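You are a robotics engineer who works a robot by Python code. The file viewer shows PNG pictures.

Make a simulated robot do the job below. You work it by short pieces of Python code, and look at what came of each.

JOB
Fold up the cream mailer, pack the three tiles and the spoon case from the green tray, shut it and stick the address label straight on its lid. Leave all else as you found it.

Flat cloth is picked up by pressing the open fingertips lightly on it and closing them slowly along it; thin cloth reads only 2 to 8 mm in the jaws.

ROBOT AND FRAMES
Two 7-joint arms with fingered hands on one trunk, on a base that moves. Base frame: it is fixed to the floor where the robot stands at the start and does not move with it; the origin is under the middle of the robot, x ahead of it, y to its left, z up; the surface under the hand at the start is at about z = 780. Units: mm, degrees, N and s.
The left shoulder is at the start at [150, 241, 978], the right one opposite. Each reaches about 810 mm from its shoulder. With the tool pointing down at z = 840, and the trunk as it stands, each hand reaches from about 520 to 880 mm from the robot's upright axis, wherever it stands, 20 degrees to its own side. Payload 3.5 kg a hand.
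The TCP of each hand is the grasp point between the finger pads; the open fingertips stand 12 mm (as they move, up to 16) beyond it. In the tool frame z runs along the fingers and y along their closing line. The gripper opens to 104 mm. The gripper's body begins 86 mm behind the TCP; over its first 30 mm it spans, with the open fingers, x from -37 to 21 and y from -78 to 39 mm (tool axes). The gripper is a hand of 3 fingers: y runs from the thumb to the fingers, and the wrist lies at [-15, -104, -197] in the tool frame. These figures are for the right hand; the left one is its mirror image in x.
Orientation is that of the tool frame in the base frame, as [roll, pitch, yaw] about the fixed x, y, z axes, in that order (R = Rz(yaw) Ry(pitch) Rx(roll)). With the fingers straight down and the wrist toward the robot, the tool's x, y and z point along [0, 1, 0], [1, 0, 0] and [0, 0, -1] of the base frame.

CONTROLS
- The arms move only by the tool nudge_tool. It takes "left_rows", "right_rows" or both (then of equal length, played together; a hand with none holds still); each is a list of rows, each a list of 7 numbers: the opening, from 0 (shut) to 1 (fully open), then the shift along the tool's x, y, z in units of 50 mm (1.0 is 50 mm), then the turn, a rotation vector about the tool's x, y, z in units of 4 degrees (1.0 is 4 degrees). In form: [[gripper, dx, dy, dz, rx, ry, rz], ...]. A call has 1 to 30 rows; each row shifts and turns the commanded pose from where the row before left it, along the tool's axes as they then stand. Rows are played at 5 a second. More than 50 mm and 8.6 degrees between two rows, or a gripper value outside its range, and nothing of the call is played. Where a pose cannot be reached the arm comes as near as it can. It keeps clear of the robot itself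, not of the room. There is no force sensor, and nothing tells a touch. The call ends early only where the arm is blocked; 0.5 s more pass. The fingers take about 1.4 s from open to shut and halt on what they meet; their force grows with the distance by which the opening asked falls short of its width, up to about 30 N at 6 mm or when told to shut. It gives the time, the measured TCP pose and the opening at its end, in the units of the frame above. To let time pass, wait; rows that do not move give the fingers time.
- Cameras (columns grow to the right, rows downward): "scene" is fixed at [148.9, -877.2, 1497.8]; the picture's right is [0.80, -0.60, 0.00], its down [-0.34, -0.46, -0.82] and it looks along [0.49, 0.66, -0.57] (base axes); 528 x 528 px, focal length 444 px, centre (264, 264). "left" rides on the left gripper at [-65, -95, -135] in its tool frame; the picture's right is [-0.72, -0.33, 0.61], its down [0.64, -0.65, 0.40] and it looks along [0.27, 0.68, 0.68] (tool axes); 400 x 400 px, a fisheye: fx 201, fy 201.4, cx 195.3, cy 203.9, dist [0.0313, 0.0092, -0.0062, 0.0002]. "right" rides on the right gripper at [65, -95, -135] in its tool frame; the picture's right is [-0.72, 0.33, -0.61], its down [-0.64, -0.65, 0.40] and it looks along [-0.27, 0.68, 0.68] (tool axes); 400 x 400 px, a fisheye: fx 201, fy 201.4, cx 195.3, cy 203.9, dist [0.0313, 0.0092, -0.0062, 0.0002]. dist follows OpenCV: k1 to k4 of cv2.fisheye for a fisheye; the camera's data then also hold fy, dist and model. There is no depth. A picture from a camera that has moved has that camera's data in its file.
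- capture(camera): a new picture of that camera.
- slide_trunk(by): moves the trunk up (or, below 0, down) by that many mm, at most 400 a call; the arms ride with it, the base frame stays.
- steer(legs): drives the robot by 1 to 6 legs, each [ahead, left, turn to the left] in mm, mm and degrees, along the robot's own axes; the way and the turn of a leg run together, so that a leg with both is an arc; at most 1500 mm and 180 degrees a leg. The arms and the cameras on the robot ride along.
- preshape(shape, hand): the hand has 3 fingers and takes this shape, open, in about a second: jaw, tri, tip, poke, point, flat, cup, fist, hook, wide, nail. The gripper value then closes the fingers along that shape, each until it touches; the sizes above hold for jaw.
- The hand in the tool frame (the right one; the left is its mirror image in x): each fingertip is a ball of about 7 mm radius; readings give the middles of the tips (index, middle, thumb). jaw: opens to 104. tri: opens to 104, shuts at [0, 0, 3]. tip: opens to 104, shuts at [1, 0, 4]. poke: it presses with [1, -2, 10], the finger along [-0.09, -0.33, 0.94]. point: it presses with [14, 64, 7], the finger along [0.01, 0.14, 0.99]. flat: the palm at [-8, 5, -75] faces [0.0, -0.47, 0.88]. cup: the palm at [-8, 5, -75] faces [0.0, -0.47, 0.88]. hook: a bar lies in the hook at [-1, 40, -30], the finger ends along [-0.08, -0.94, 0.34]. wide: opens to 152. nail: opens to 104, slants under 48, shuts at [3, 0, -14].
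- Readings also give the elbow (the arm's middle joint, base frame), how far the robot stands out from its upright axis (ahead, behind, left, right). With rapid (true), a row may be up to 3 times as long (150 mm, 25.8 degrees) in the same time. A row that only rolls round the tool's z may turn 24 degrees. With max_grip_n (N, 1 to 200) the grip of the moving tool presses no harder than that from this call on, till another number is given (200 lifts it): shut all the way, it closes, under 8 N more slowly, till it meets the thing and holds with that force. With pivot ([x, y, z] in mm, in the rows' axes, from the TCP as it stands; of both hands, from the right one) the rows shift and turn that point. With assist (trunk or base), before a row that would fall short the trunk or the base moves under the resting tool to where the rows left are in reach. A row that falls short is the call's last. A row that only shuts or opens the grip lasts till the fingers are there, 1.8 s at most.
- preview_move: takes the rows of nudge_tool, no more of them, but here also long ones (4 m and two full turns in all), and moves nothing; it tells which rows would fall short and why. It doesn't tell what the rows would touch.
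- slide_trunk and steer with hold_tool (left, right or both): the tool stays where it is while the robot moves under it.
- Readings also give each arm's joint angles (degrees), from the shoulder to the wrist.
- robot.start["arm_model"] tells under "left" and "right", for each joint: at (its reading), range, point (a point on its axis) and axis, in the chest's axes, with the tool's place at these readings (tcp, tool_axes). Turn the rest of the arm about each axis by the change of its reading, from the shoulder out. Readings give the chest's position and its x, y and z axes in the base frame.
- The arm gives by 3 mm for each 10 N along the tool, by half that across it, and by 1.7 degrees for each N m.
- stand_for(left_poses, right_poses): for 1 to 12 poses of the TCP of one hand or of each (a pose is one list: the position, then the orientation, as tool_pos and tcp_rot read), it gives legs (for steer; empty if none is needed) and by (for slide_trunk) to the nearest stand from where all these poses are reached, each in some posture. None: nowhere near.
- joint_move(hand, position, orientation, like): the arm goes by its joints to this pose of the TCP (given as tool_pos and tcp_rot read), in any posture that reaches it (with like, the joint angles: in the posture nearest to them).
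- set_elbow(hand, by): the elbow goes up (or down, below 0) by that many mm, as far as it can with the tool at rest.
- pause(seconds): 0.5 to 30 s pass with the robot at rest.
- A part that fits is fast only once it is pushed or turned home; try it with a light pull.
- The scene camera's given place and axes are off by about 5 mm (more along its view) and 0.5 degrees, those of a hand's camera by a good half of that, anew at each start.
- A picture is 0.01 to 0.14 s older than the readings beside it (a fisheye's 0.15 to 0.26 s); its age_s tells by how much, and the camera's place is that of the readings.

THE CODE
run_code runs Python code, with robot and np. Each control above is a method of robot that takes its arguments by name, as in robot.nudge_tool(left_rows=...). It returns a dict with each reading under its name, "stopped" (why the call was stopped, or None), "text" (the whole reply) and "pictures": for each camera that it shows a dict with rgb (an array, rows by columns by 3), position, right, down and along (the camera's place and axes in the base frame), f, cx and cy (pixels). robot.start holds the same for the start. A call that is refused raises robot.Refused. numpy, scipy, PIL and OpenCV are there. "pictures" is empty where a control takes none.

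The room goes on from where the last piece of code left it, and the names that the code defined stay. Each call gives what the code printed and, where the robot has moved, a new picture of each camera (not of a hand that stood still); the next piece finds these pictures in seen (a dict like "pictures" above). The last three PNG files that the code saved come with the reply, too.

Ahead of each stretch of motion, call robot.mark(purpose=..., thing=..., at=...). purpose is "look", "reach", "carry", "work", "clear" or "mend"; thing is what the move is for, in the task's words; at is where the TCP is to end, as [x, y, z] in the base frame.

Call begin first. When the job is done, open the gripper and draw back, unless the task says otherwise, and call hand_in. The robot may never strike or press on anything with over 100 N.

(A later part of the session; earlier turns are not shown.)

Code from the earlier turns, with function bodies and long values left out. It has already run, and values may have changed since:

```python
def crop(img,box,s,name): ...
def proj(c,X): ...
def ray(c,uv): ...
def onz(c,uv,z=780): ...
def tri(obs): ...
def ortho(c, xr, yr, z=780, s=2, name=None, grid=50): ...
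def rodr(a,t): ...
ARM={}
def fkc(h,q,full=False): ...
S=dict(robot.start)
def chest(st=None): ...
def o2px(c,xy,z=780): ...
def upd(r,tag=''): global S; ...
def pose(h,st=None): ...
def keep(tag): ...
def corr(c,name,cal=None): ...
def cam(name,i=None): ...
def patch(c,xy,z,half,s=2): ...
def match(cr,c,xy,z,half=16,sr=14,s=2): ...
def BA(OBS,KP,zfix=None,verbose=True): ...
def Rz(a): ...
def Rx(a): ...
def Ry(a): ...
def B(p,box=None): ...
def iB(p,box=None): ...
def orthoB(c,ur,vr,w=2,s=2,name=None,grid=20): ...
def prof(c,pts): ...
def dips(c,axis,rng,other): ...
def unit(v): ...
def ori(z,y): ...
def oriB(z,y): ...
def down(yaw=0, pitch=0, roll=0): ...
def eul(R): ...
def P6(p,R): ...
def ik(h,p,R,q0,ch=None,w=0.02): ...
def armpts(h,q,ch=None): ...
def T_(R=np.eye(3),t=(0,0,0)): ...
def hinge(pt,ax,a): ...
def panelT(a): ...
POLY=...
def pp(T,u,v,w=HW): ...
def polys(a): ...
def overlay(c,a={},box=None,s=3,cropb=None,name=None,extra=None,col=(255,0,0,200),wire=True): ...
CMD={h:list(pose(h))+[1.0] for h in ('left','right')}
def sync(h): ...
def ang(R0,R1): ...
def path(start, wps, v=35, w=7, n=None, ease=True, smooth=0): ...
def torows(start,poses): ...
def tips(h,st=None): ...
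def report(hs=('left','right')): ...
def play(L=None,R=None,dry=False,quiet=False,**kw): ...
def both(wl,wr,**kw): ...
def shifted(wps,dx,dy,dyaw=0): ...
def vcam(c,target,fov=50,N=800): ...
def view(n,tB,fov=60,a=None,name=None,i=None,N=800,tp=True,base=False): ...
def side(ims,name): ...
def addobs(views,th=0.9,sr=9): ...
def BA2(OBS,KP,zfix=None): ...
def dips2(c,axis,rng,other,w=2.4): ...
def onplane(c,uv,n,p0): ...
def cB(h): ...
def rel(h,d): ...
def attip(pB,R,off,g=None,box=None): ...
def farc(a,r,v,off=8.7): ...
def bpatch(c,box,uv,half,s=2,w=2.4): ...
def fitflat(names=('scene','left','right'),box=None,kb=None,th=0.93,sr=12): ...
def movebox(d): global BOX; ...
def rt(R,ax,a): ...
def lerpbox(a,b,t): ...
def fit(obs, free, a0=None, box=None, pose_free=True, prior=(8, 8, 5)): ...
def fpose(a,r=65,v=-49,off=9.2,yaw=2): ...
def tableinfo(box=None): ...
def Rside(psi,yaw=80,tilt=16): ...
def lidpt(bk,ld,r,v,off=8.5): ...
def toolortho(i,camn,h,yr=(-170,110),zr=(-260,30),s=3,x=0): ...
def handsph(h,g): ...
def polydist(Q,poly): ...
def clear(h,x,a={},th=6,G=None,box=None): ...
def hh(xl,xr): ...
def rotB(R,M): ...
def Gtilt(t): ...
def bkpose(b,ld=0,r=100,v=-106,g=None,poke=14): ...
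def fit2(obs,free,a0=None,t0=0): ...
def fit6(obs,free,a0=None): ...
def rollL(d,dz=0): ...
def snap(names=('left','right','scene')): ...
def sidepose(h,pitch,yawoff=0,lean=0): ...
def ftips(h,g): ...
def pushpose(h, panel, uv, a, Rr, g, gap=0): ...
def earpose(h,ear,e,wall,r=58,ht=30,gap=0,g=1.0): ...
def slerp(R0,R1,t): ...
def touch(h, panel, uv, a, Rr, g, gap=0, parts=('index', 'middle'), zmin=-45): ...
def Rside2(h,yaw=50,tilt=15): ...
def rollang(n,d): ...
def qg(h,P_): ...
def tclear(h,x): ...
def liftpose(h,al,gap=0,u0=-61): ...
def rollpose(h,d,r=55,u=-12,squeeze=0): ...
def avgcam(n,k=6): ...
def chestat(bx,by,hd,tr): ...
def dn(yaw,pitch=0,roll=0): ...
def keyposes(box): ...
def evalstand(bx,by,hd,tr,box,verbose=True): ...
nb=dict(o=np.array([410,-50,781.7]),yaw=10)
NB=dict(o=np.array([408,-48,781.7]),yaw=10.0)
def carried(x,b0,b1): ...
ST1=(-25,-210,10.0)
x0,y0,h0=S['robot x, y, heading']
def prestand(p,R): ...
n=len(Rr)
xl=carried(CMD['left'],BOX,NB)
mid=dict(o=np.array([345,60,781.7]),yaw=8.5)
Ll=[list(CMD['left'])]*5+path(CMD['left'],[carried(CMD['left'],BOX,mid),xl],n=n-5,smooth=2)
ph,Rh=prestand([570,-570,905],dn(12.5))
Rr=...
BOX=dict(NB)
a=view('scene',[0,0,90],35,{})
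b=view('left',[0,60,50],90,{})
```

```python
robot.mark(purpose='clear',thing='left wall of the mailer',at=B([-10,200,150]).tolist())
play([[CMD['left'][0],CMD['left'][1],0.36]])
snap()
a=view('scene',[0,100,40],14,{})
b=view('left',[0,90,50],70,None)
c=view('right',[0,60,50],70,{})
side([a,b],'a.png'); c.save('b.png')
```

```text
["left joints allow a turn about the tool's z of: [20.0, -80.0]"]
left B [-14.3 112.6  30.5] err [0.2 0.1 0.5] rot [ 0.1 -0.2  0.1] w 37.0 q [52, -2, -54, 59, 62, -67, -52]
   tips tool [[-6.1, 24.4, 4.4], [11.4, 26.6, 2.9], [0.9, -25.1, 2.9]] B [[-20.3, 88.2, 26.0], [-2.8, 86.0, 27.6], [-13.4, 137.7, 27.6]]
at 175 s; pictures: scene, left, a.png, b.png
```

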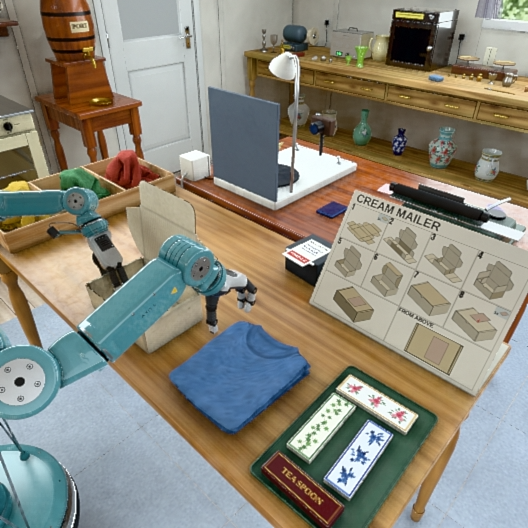

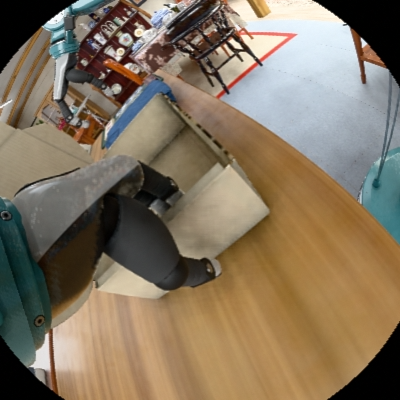

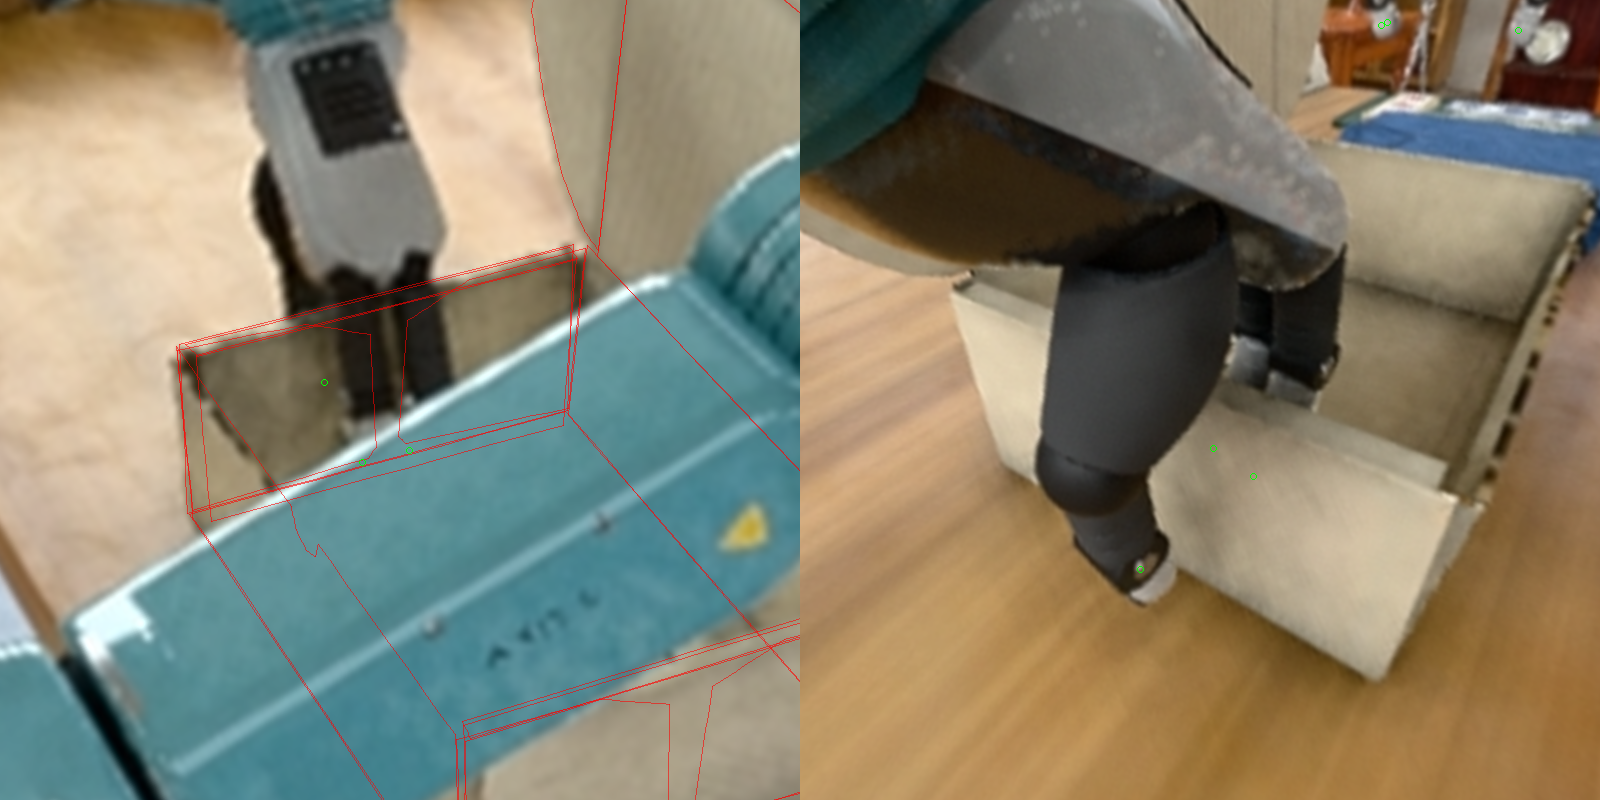

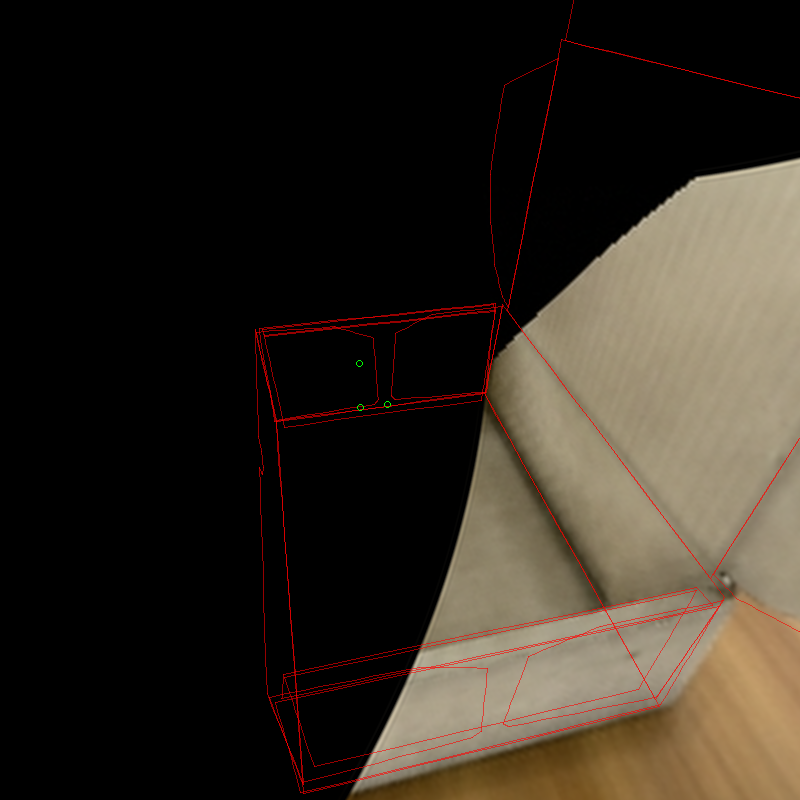

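```python
Ll=qg('left',path(CMD['left'],[(B([-14,114,105]),None,0.36),(B([-10,190,160]),sidepose('left',10),0.6)],v=28,w=6,smooth=1))
for x in Ll: print(iB(x[0]).round(0),clear('left',x,th=12))
play(Ll)
x0,y0,h0=S['robot x, y, heading']
d=Rz(-h0)@np.array([ST1[0]-x0,ST1[1]-y0,0]); leg=[float(d[0]),float(d[1]),ST1[2]-h0]; print(leg)
robot.mark(purpose='reach',thing='rose tile on the green tray',at=[657,-568,793])
r=upd(robot.steer(legs=[leg],hold_tool='left')); print(r['text']); sync('left'); sync('right')
snap()
a=view('scene',[0,0,90],35,{})
b=view('left',[0,30,60],80,{})
side([a,b],'a.png')
side([ortho(cam('right'),(360,740),(-740,-440),795,2.5),ortho(cam('scene'),(360,740),(-740,-440),795,2.5)],'b.png')
```

```text
[-14. 113.  45.] 
[-14. 113.  66.] 
[-14. 116.  89.] 
[-13. 125. 109.] 
[-13. 141. 125.] 
[-12. 161. 139.] 
[-11. 178. 151.] 
[-10. 190. 160.] 
["left joints allow a turn about the tool's z of: [80.0, -120.0]"]
left B [ -7.7 190.6 159.9] err [ 2.1  1.  -0.1] rot [ 0.   0.  -0.1] w 57.2 q [55, 15, -45, 83, 78, -76, -47]
   tips tool [[-5.9, 35.8, 4.2], [11.1, 37.5, 4.2], [0.4, -37.1, 2.7]] B [[-13.7, 154.7, 162.0], [3.3, 153.0, 162.3], [-7.3, 226.7, 150.8]]
[30.999402985628556, -268.9748259866239, -1.6999999999999993]
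t: 183.0
left_tool_pos: [367.5, 129.1, 941.2]
left_tcp_rot: [170.0, -0.2, 9.7]
left_width: 57.2
left_shape: jaw
left_fingertips: [[-5.7, 37.5, 4.0], [11.1, 37.5, 4.2], [0.4, -37.1, 2.7]]
left_joint angles: [40.6, 50.1, -26.0, 88.7, 101.7, -87.5, -70.6]
left_elbow: [83.7, 271.4, 1071.3]
right_tool_pos: [566.6, -579.9, 903.8]
right_tcp_rot: [179.9, -0.1, 102.5]
right_width: 74.3
right_shape: jaw
right_fingertips: [[6.2, 42.8, 3.9], [-10.6, 43.4, 3.8], [0.1, -43.8, 3.0]]
right_joint angles: [23.7, 46.1, 0.3, 90.5, 47.8, -70.9, -2.5]
right_elbow: [201.1, -644.5, 1034.9]
trunk travel left (down, up): [-322.0, 432.0]
robot x, y, heading: [-31.1, -214.0, 9.7]
stands out: [596.0, 240.0, 536.0, 540.0]
chest position: [9.0, -211.5, 1228.6]
chest axes: [[0.9789, 0.1717, -0.1105], [-0.1727, 0.985, 0.0004], [0.1089, 0.0187, 0.9939]]
at 183 s; pictures: scene, right, left, a.png, b.png
```

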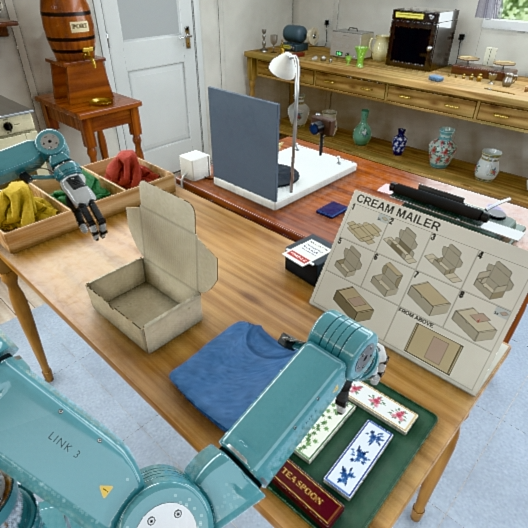

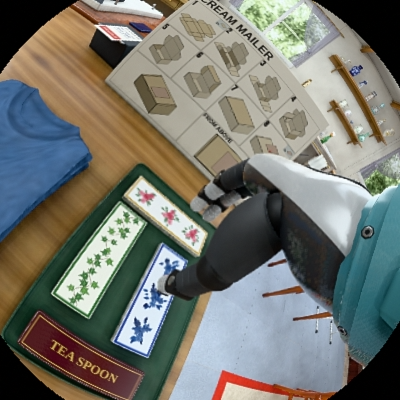

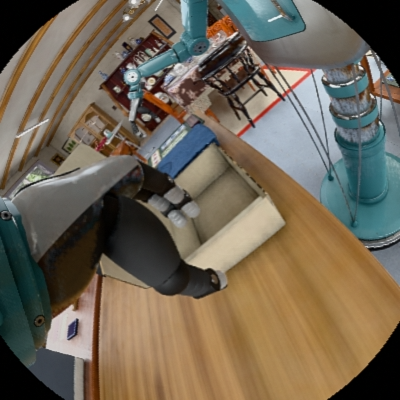

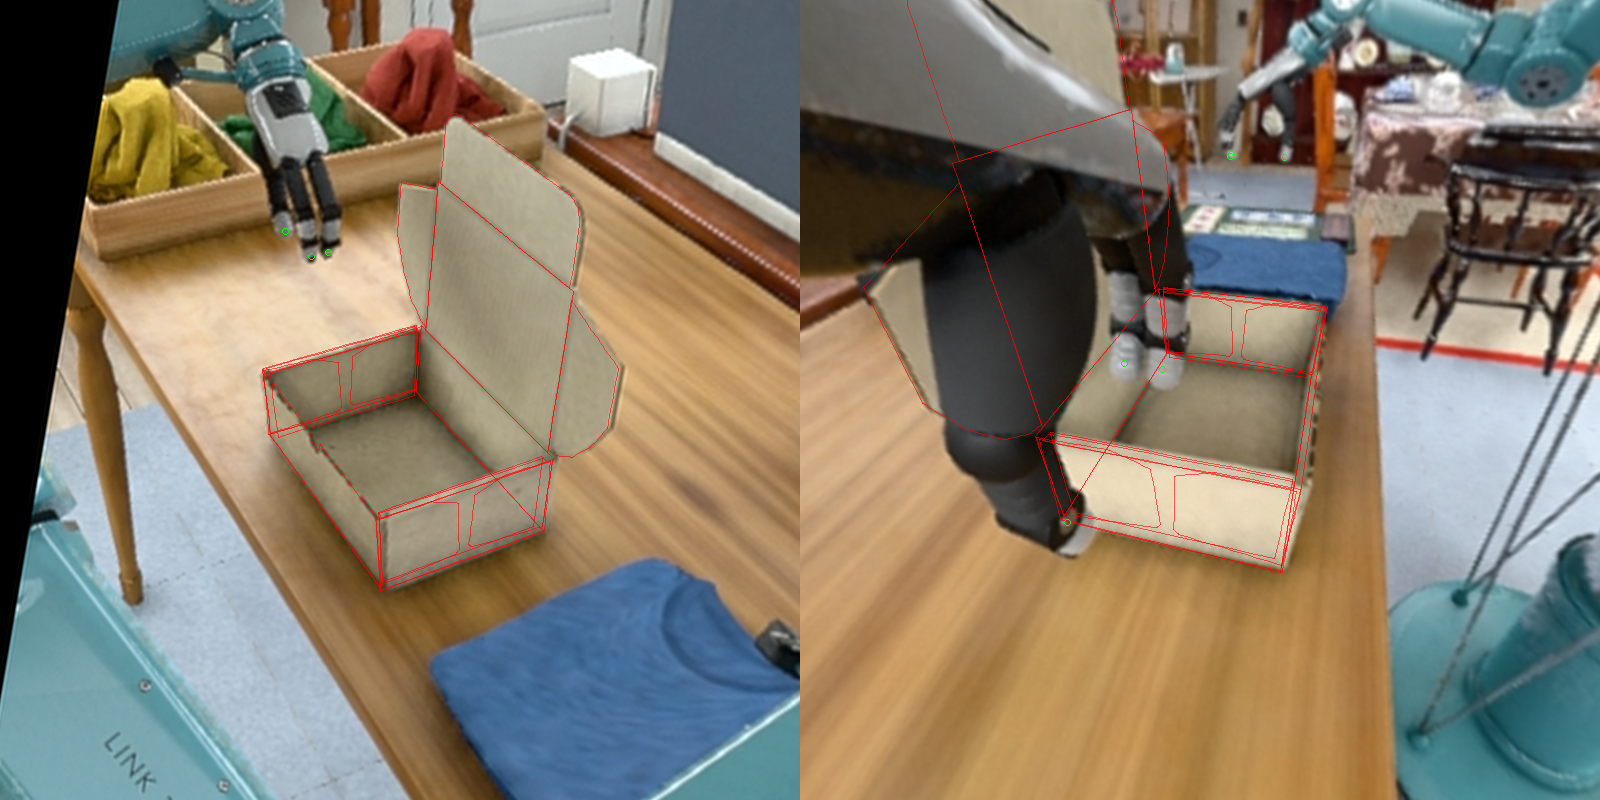

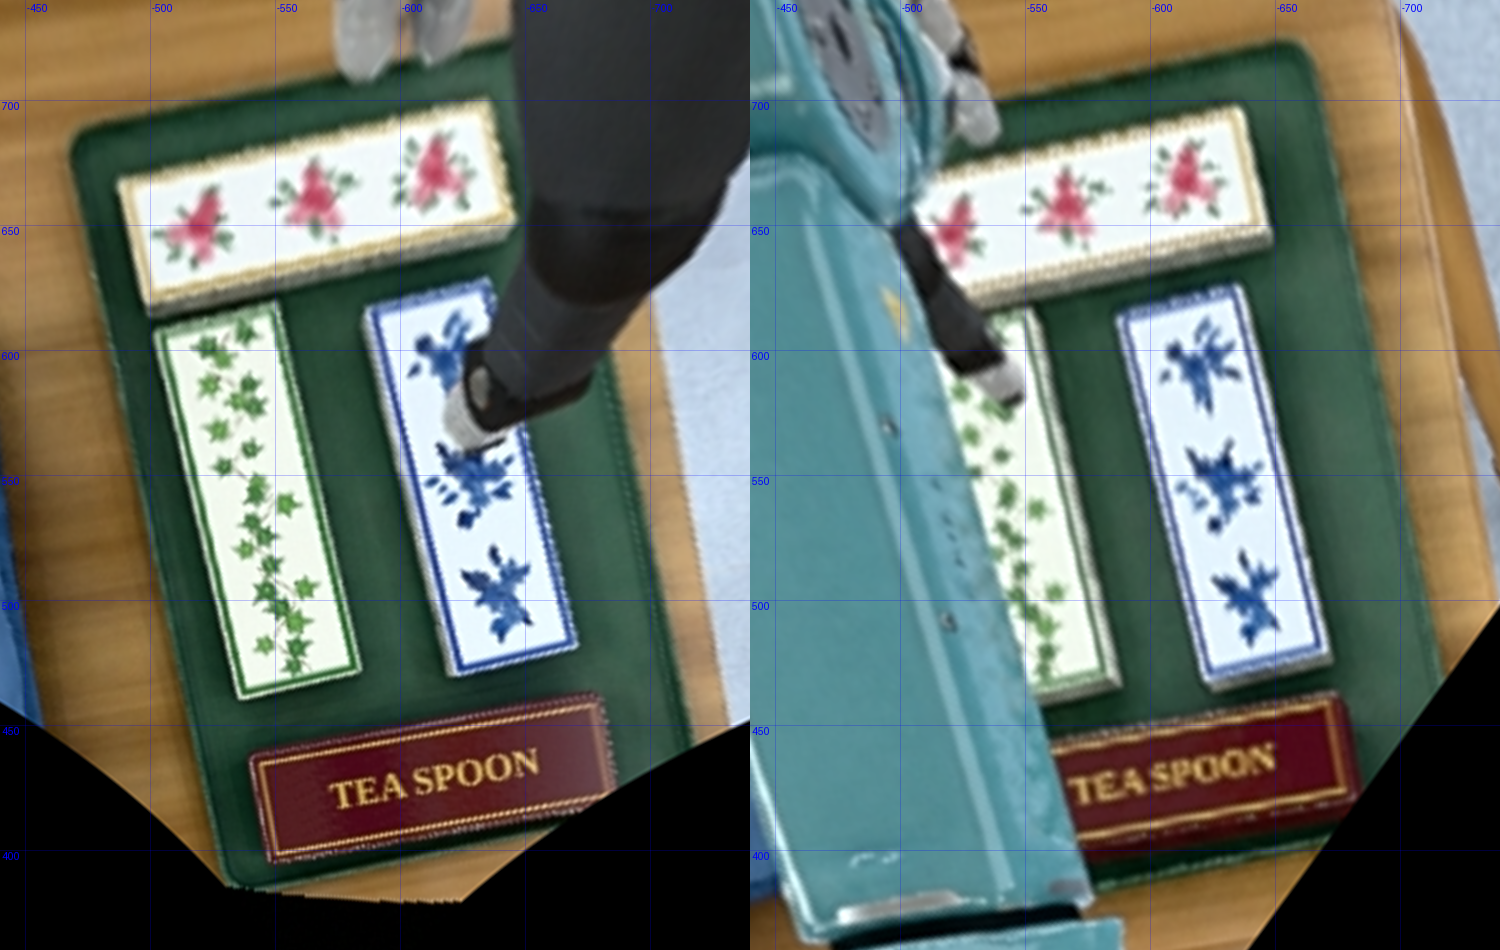

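```python
keep('tray')
ITEM={'rose':(659.5,-567,12.7),'ivy':(540,-543.2,13.1-90),'blue':(549,-628.5,13.5-90),'case':(430,-612.3,10.3)}
def gpose(n,z,dx=0,dy=0,g=0.61):
    x,y,yw=ITEM[n]; R=dn(yw); return [np.array([x,y,z])+R@[dx,dy,0],R,g]
G=gpose('rose',797,4,-1.5)
Rr=qg('right',path(CMD['right'],[(G[0]+[-6,0,45],G[1],0.61),(G[0]+[0,0,20],G[1],0.61)],v=28,smooth=1)); Rr+=path(Rr[-1],[(G[0],G[1],None)],v=10)
print([round(x[2],2) for x in Rr])
play(None,Rr,dry=True)
robot.mark(purpose='reach',thing='rose tile',at=G[0].tolist())
play(None,Rr); print(pose('right')[0],tips('right').round(1))
snap(('right',))
a=view('right',G[0],60,None,base=True); b=ortho(cam('right'),(580,740),(-660,-470),795,4)
side([a,b],'a.png')
```

```text
[0.69, 0.66, 0.66, 0.62, 0.62, 0.62, 0.62, 0.62]
preview 8 rows: every row is in reach
right fingertips at the last pose, as now bent (base frame): [[697.0, -547.0, 794.0], [701.0, -564.0, 794.0], [614.0, -572.0, 795.0]]
["right joints allow a turn about the tool's z of: [80.0, -10.0]"]
right B [ 156.9 -549.5   15.3] err [0.7 1.5 0. ] rot [ 0.1 -0.1 -0.2] w 64.3 q [47, 31, -11, 42, 45, -50, -24]
   tips tool [[6.2, 39.5, 4.2], [-11.9, 38.7, 4.3], [0.0, -39.3, 3.2]] B [[196.1, -541.6, 11.2], [196.1, -559.7, 11.0], [117.6, -551.2, 12.0]]
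[ 657.9 -561.9  797. ] [[ 695.1 -547.3  792.9]
 [ 698.3 -565.1  792.7]
 [ 619.5 -570.4  793.7]]
at 185 s; pictures: scene, right, a.png
```

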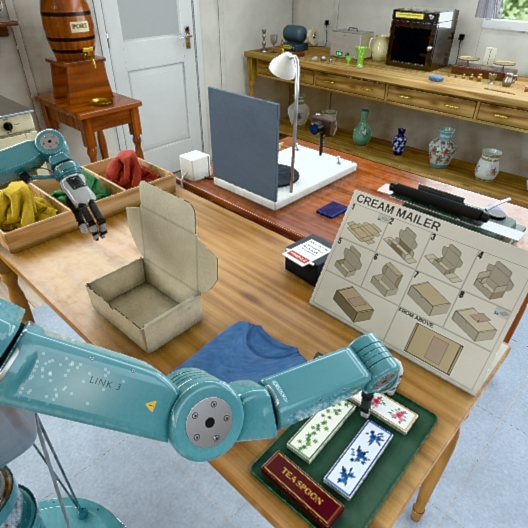

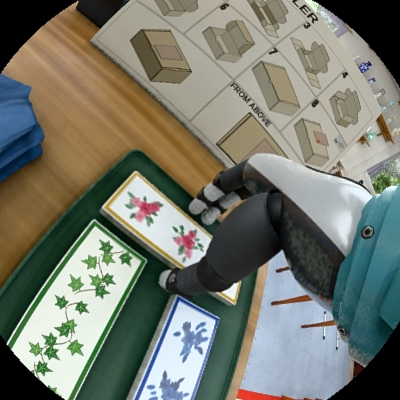

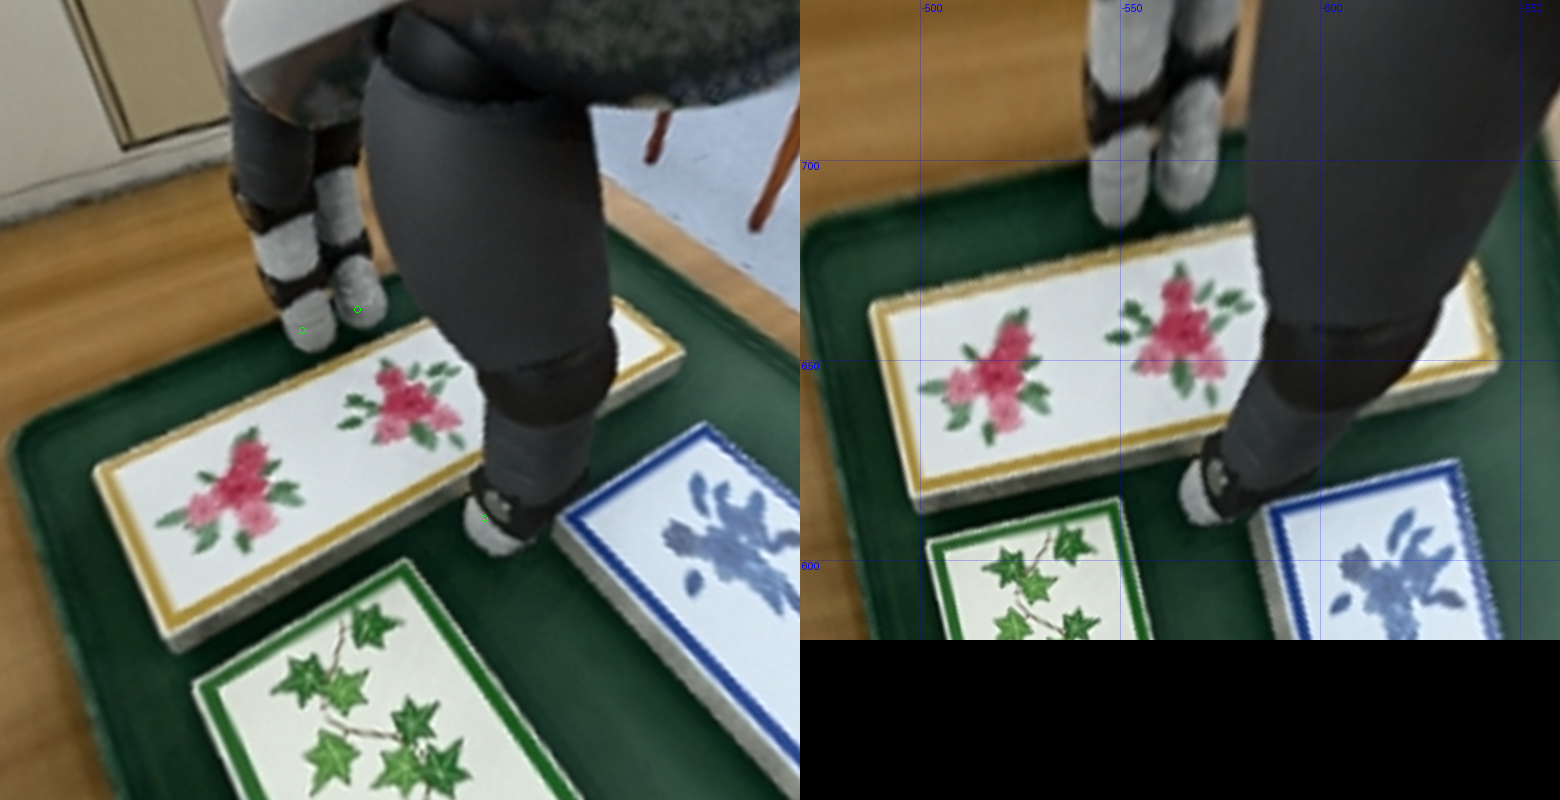

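```python
G=gpose('rose',793.5,3,-1.5)
play(None,[[G[0],G[1],CMD['right'][2]],[G[0],G[1],0.3]],max_grip_n=20); print(pose('right')[0],tips('right').round(1))
snap(('right',))
a=view('right',G[0],60,None,base=True); b=ortho(cam('right'),(580,740),(-660,-470),793,4)
side([a,b],'a.png')
```

```text
["right joints allow a turn about the tool's z of: [80.0, -10.0]"]
right B [ 157.4 -549.5   14.3] err [1.  2.6 2.5] rot [ 0.2 -0.2 -0.2] w 45.0 q [48, 30, -11, 41, 45, -49, -25]
   tips tool [[5.7, 28.2, 4.1], [-10.5, 28.4, 4.0], [0.5, -31.7, 2.4]] B [[185.3, -542.5, 10.3], [186.2, -558.7, 10.4], [125.7, -550.3, 11.8]]
[ 658.4 -561.8  796. ] [[ 684.7 -550.1  792. ]
 [ 688.4 -565.9  792.1]
 [ 627.3 -568.2  793.5]]
at 186 s; pictures: scene, right, a.png
```

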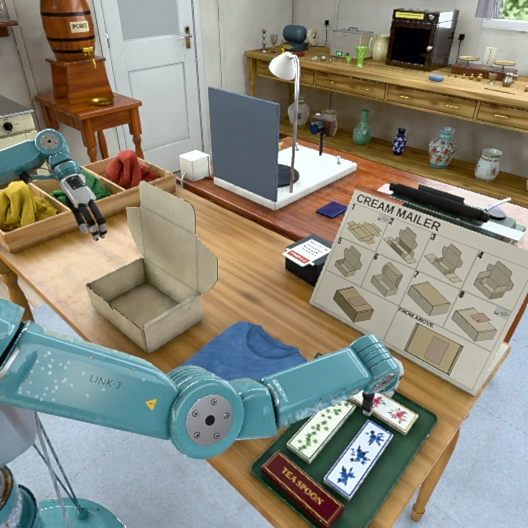

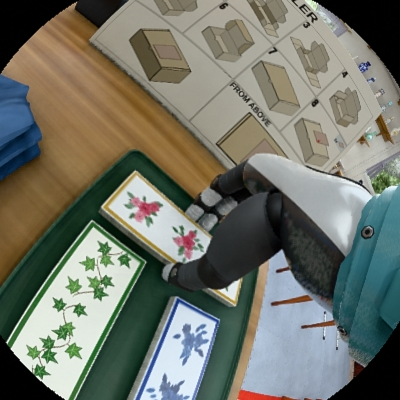

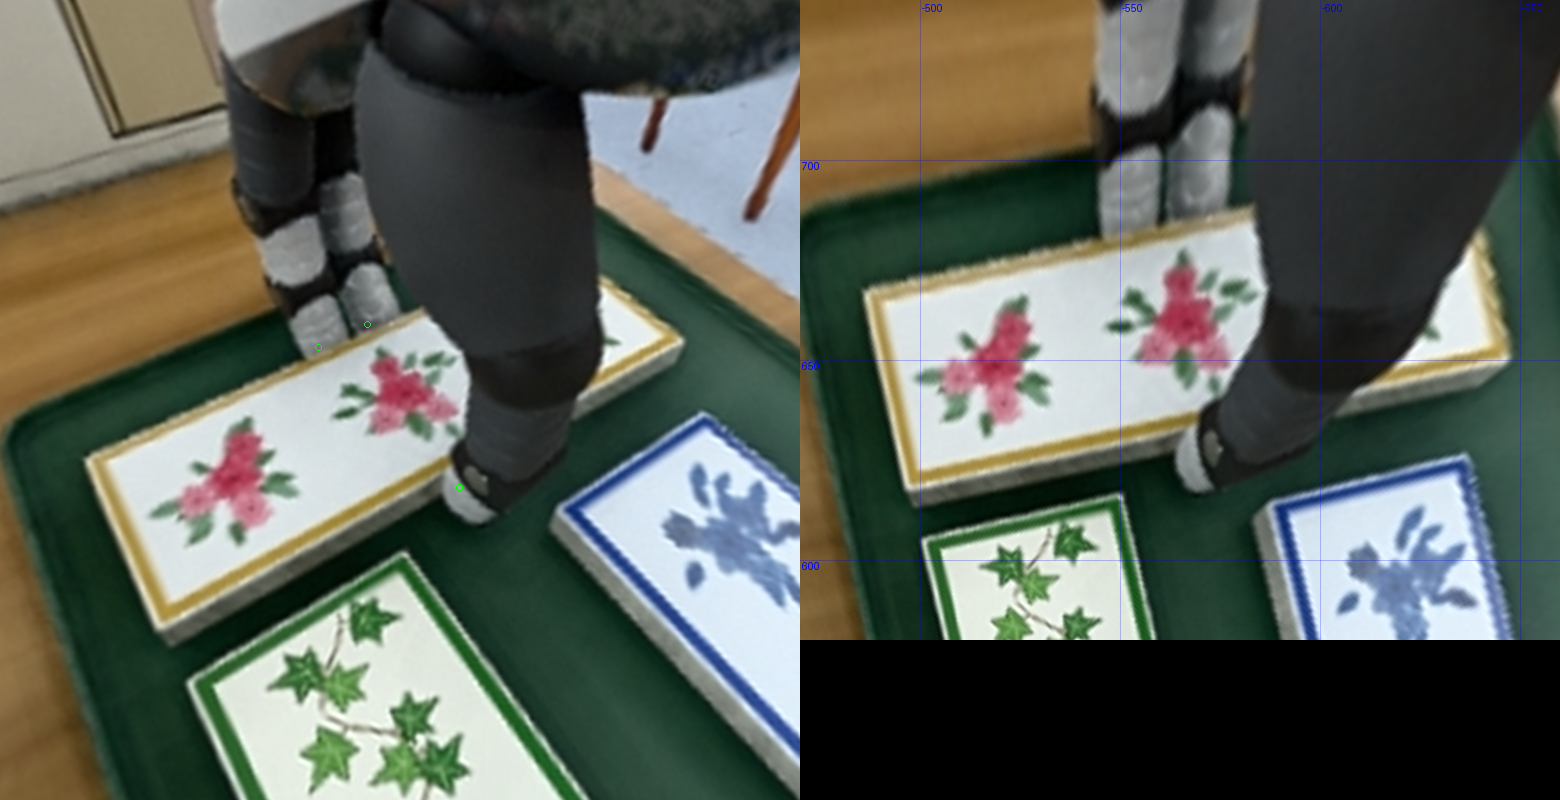

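```python
PUT=B([5,4,12.5])
robot.mark(purpose='carry',thing='rose tile into the mailer',at=PUT.tolist())
p=CMD['right'][0]
play(None,[[p+[0,0,dz],CMD['right'][1],0.3] for dz in (8,20,36)])
snap(('right',))
a=view('right',pose('right')[0],60,None,base=True); z=pose('right')[0][2]; b=ortho(cam('right'),(580,740),(-660,-470),z-2,4)
side([a,b],'a.png'); print(pose('right')[0])
```

```text
["right joints allow a turn about the tool's z of: [80.0, -20.0]"]
right B [ 157.3 -551.1   47.9] err [1.2 1.  0.1] rot [ 0.1  0.  -0.2] w 41.8 q [46, 33, -11, 50, 44, -55, -19]
   tips tool [[5.5, 26.8, 5.0], [-10.5, 28.4, 4.0], [0.5, -31.7, 2.4]] B [[183.8, -544.4, 42.9], [186.1, -560.3, 43.9], [125.6, -552.0, 45.5]]
[ 658.6 -563.4  829.6]
at 187 s; pictures: scene, right, a.png
```

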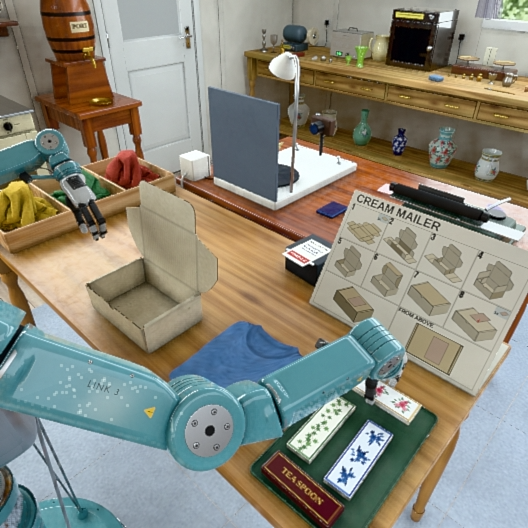

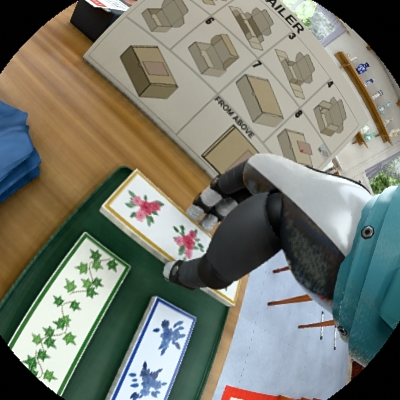

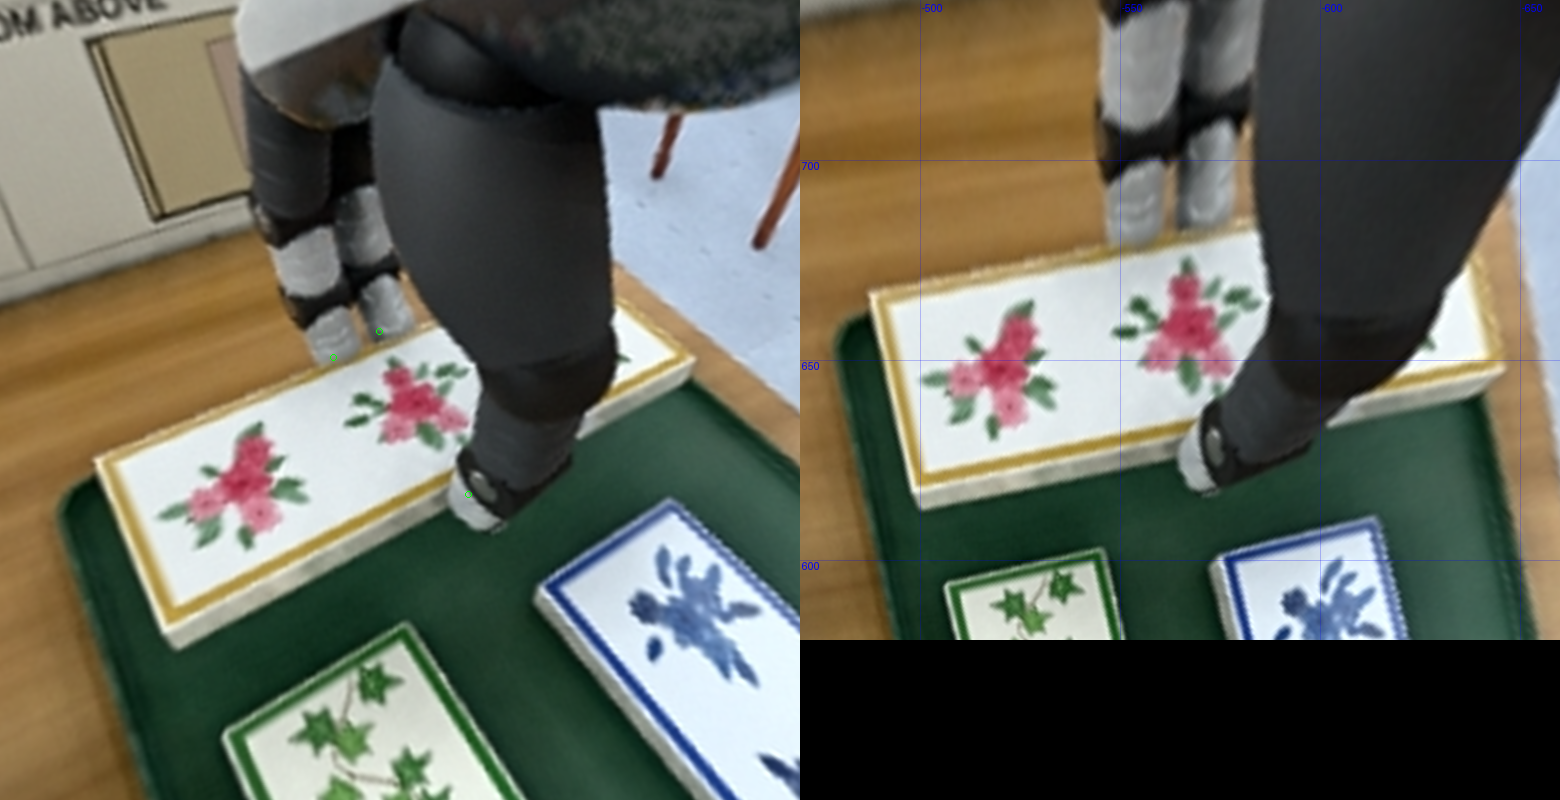

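```python
def carrypath(pB,yaw,via=None):
    R=down(yaw); pB=np.array(pB,float); p0=CMD['right'][0]
    w1=p0+(B([0,-200,0])-p0)*[0.25,0.25,0]; w1[2]=880
    W=[(w1,slerp(CMD['right'][1],R,0.2),None),(B([-8,-150,122]),slerp(CMD['right'][1],R,0.9),None),(B([pB[0]-3,pB[1]-8,116]),R,None),(B([pB[0],pB[1],pB[2]+26]),R,None)]
    P=path(CMD['right'],W,v=36,w=7.5,smooth=1)
    P+=[[B(pB+[0,0,d]),R,P[-1][2]] for d in (14,6,1.5,0)]
    return P
def tileclear(x,half=(76,25.5),top=-1,bot=11):
    pts=np.array([[a,b,c] for a in np.linspace(-half[0],half[0],21) for b in (-half[1],0,half[1]) for c in (top,bot)])
    X=iB(pts@x[1].T+x[0]); best=(999,None)
    for k,T in panelT({}).items():
        if k=='floor': continue
        d=polydist((X-T[:3,3])@T[:3,:3],POLY[k]).min()
        if d<best[0]: best=(round(float(d)),k)
    return best
Rr=carrypath([7,2.5,12.3],1.0)
for x in Rr: print(iB(x[0]).round(0),clear('right',[x[0],x[1],0.45],th=12),tileclear(x),hh(CMD['left'],x))
play(None,Rr,dry=True)
```

```text
[ 148. -534.   58.]  (301, 'DR') middle-cam 583
[ 137. -509.   72.]  (272, 'DR') middle-cam 557
[ 124. -480.   87.]  (240, 'DR') middle-cam 528
[ 111. -450.   97.]  (208, 'DR') middle-cam 497
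[  98. -417.  102.]  (175, 'DR') middle-cam 465
[  85. -385.  104.]  (142, 'DR') middle-cam 433
[  72. -352.  107.]  (110, 'DR') middle-cam 401
[  59. -319.  109.]  (78, 'DR') middle-cam 370
[  46. -287.  112.]  (51, 'DR') middle-cam 339
[  33. -254.  114.]  (33, 'DR') middle-cam 310
[  20. -221.  117.]  (39, 'DR') middle-cam 282
[   7. -188.  119.]  (31, 'TR') middle-cam 255
[  -2. -155.  121.]  (32, 'TR') middle-cam 229
[  -5. -121.  121.]  (32, 'TR') middle-cam 200
[ -3. -86. 119.]  (31, 'TR') middle-cam 170
[  0. -51. 118.]  (29, 'TR') index-cam 140
[  3. -21. 110.]  (24, 'TR') index-cam 113
[ 5. -5. 89.]  (26, 'IR') index-cam 94
[ 6.  0. 60.]  (31, 'IL') index-cam 86
[ 7.  3. 38.] Bk:middle[z-41]12 Ld:middle[z-41]12 (28, 'IL') index-cam 84
[ 7.  3. 26.] Bk:middle[z-41]11 (28, 'IL') index-cam 85
[ 7.  3. 18.] Bk:middle[z-41]10 floor:index[z4]5 floor:middle[z4]5 floor:thumb[z3]5 table[middle]8 (28, 'IL') index-cam 86
[ 7.  3. 14.] Bk:middle[z-41]10 floor:index[z4]1 floor:middle[z4]0 floor:thumb[z3]1 table[middle]4 (28, 'IL') index-cam 87
[ 7.  3. 12.] Bk:middle[z-41]10 floor:index[z4]-1 floor:middle[z4]-1 floor:thumb[z3]-1 table[middle]2 (28, 'IL') index-cam 87
preview 24 rows: every row is in reach
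right fingertips at the last pose, as now bent (base frame): [[439.0, -32.0, 791.0], [443.0, -49.0, 791.0], [382.0, -49.0, 792.0]]
at 187 s; pictures: scene
```

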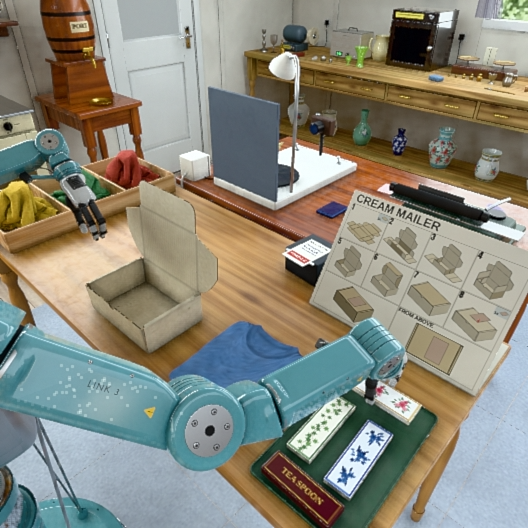

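```python
Rr=carrypath([1,2.5,12.3],1.0)
play(None,Rr)
snap()
a=view('left',[0,0,20],50,{}); b=view('right',[0,0,10],100,{})
side([a,b],'a.png')
```

```text
["right joints allow a turn about the tool's z of: [30.0, -70.0]"]
right B [-1.2  3.1 12.7] err [-2.3  0.2  0.4] rot [ 0.4 -0.2  0.3] w 40.7 q [55, -4, -86, 76, 11, -80, 83]
   tips tool [[5.5, 26.8, 5.0], [-10.1, 28.1, 4.1], [0.5, -31.7, 2.4]] B [[25.5, 9.2, 7.9], [27.2, -6.4, 8.7], [-32.9, 2.8, 10.1]]
at 192 s; pictures: scene, right, a.png
```

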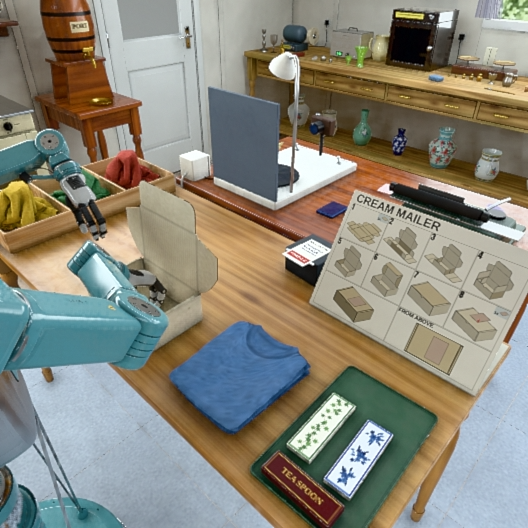

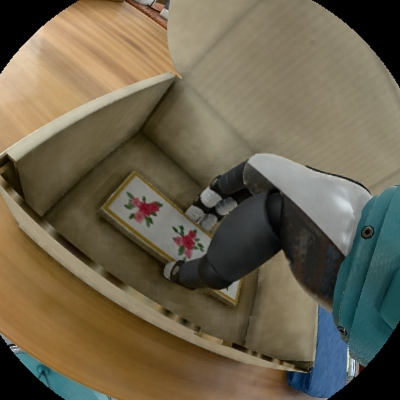

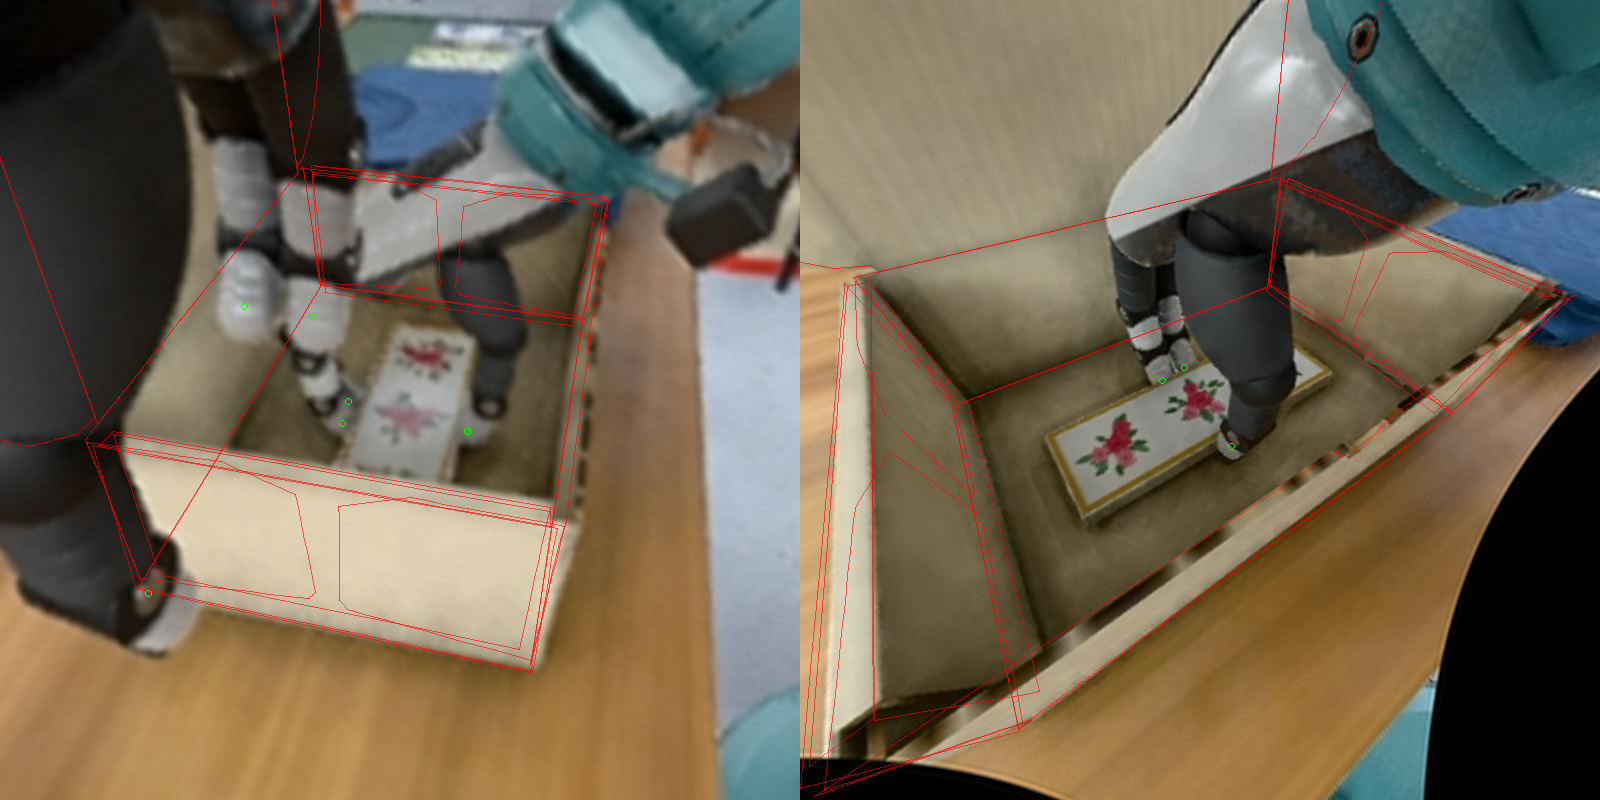

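```python
def fetchpath(G,g,hover=22):
    p0=iB(CMD['right'][0]); R0=CMD['right'][1]
    W=[(B([p0[0]-2,p0[1],100]),R0,g),(B([-14,-130,118]),slerp(R0,G[1],0.12),g),(G[0]+(B([0,-200,0])-G[0])*[0.25,0.25,0]+[0,0,885-G[0][2]],slerp(R0,G[1],0.88),g),(G[0]+[0,0,hover],G[1],g)]
    return path([CMD['right'][0],R0,g],W,v=40,w=8,smooth=1)
G=gpose('ivy',795,1.5,1.5,0.58)
Rr=[[CMD['right'][0],CMD['right'][1],0.58]]+fetchpath(G,0.58,20)
for x in Rr: print(iB(x[0]).round(0),clear('right',x,th=15),hh(CMD['left'],x))
r=play(None,Rr+[G],dry=True)
```

```text
[ 1.  2. 12.] Bk:middle[z-42]13 floor:index[z4]-1 floor:middle[z4]-1 floor:thumb[z3]-1 table[middle]2 index-cam 92
[ 0.  3. 37.]  index-cam 89
[-1.  0. 69.]  index-cam 91
[ -2. -14.  95.]  index-cam 105
[ -6. -45. 106.]  index-cam 127
[ -9. -84. 112.]  index-cam 156
[ -11. -121.  116.]  middle-cam 183
[  -9. -158.  116.]  middle-cam 200
[  -4. -194.  115.]  middle-cam 217
[   2. -229.  113.]  middle-cam 238
[   7. -264.  112.]  middle-cam 264
[  13. -300.  110.]  middle-cam 293
[  19. -335.  108.]  middle-cam 327
[  24. -371.  106.]  middle-cam 363
[  30. -406.  103.]  middle-wrist 399
[  35. -439.   93.]  middle-wrist 424
[  39. -469.   72.]  middle-wrist 449
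[  43. -494.   49.]  middle-wrist 470
[  46. -512.   33.]  middle-wrist 486
preview 20 rows: every row is in reach
right fingertips at the last pose, as now bent (base frame): [[553.0, -568.0, 792.0], [538.0, -573.0, 792.0], [534.0, -512.0, 793.0]]
at 192 s; pictures: scene
```

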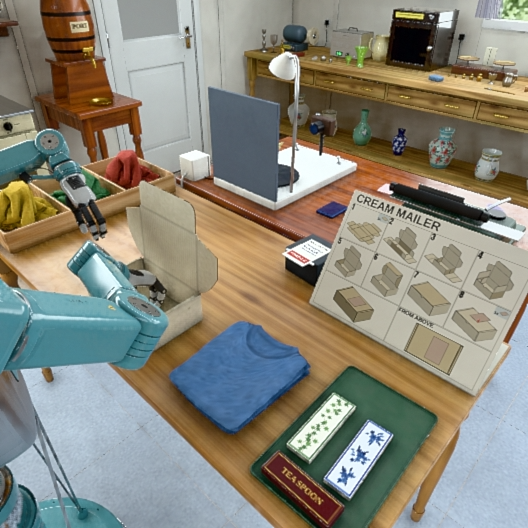

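```python
robot.mark(purpose='reach',thing='ivy tile',at=G[0].tolist())
play(None,Rr); print(pose('right')[0])
snap()
a=view('left',[0,0,20],50,{}); b=ortho(cam('right'),(440,640),(-690,-470),794,4)
side([a,b],'a.png')
```

```text
["right joints allow a turn about the tool's z of: [60.0, -90.0]"]
right B [  44.1 -511.3   35.8] err [-1.6  0.4  2.5] rot [ 0.2  0.1 -0.1] w 61.5 q [50, 43, -56, 80, 25, -99, 115]
   tips tool [[5.6, 37.2, 5.1], [-10.6, 38.1, 3.8], [-0.1, -38.6, 3.5]] B [[51.6, -548.2, 30.6], [35.5, -549.9, 31.9], [42.0, -472.8, 32.4]]
[ 540.2 -543.9  817.5]
at 197 s; pictures: scene, right, a.png
```

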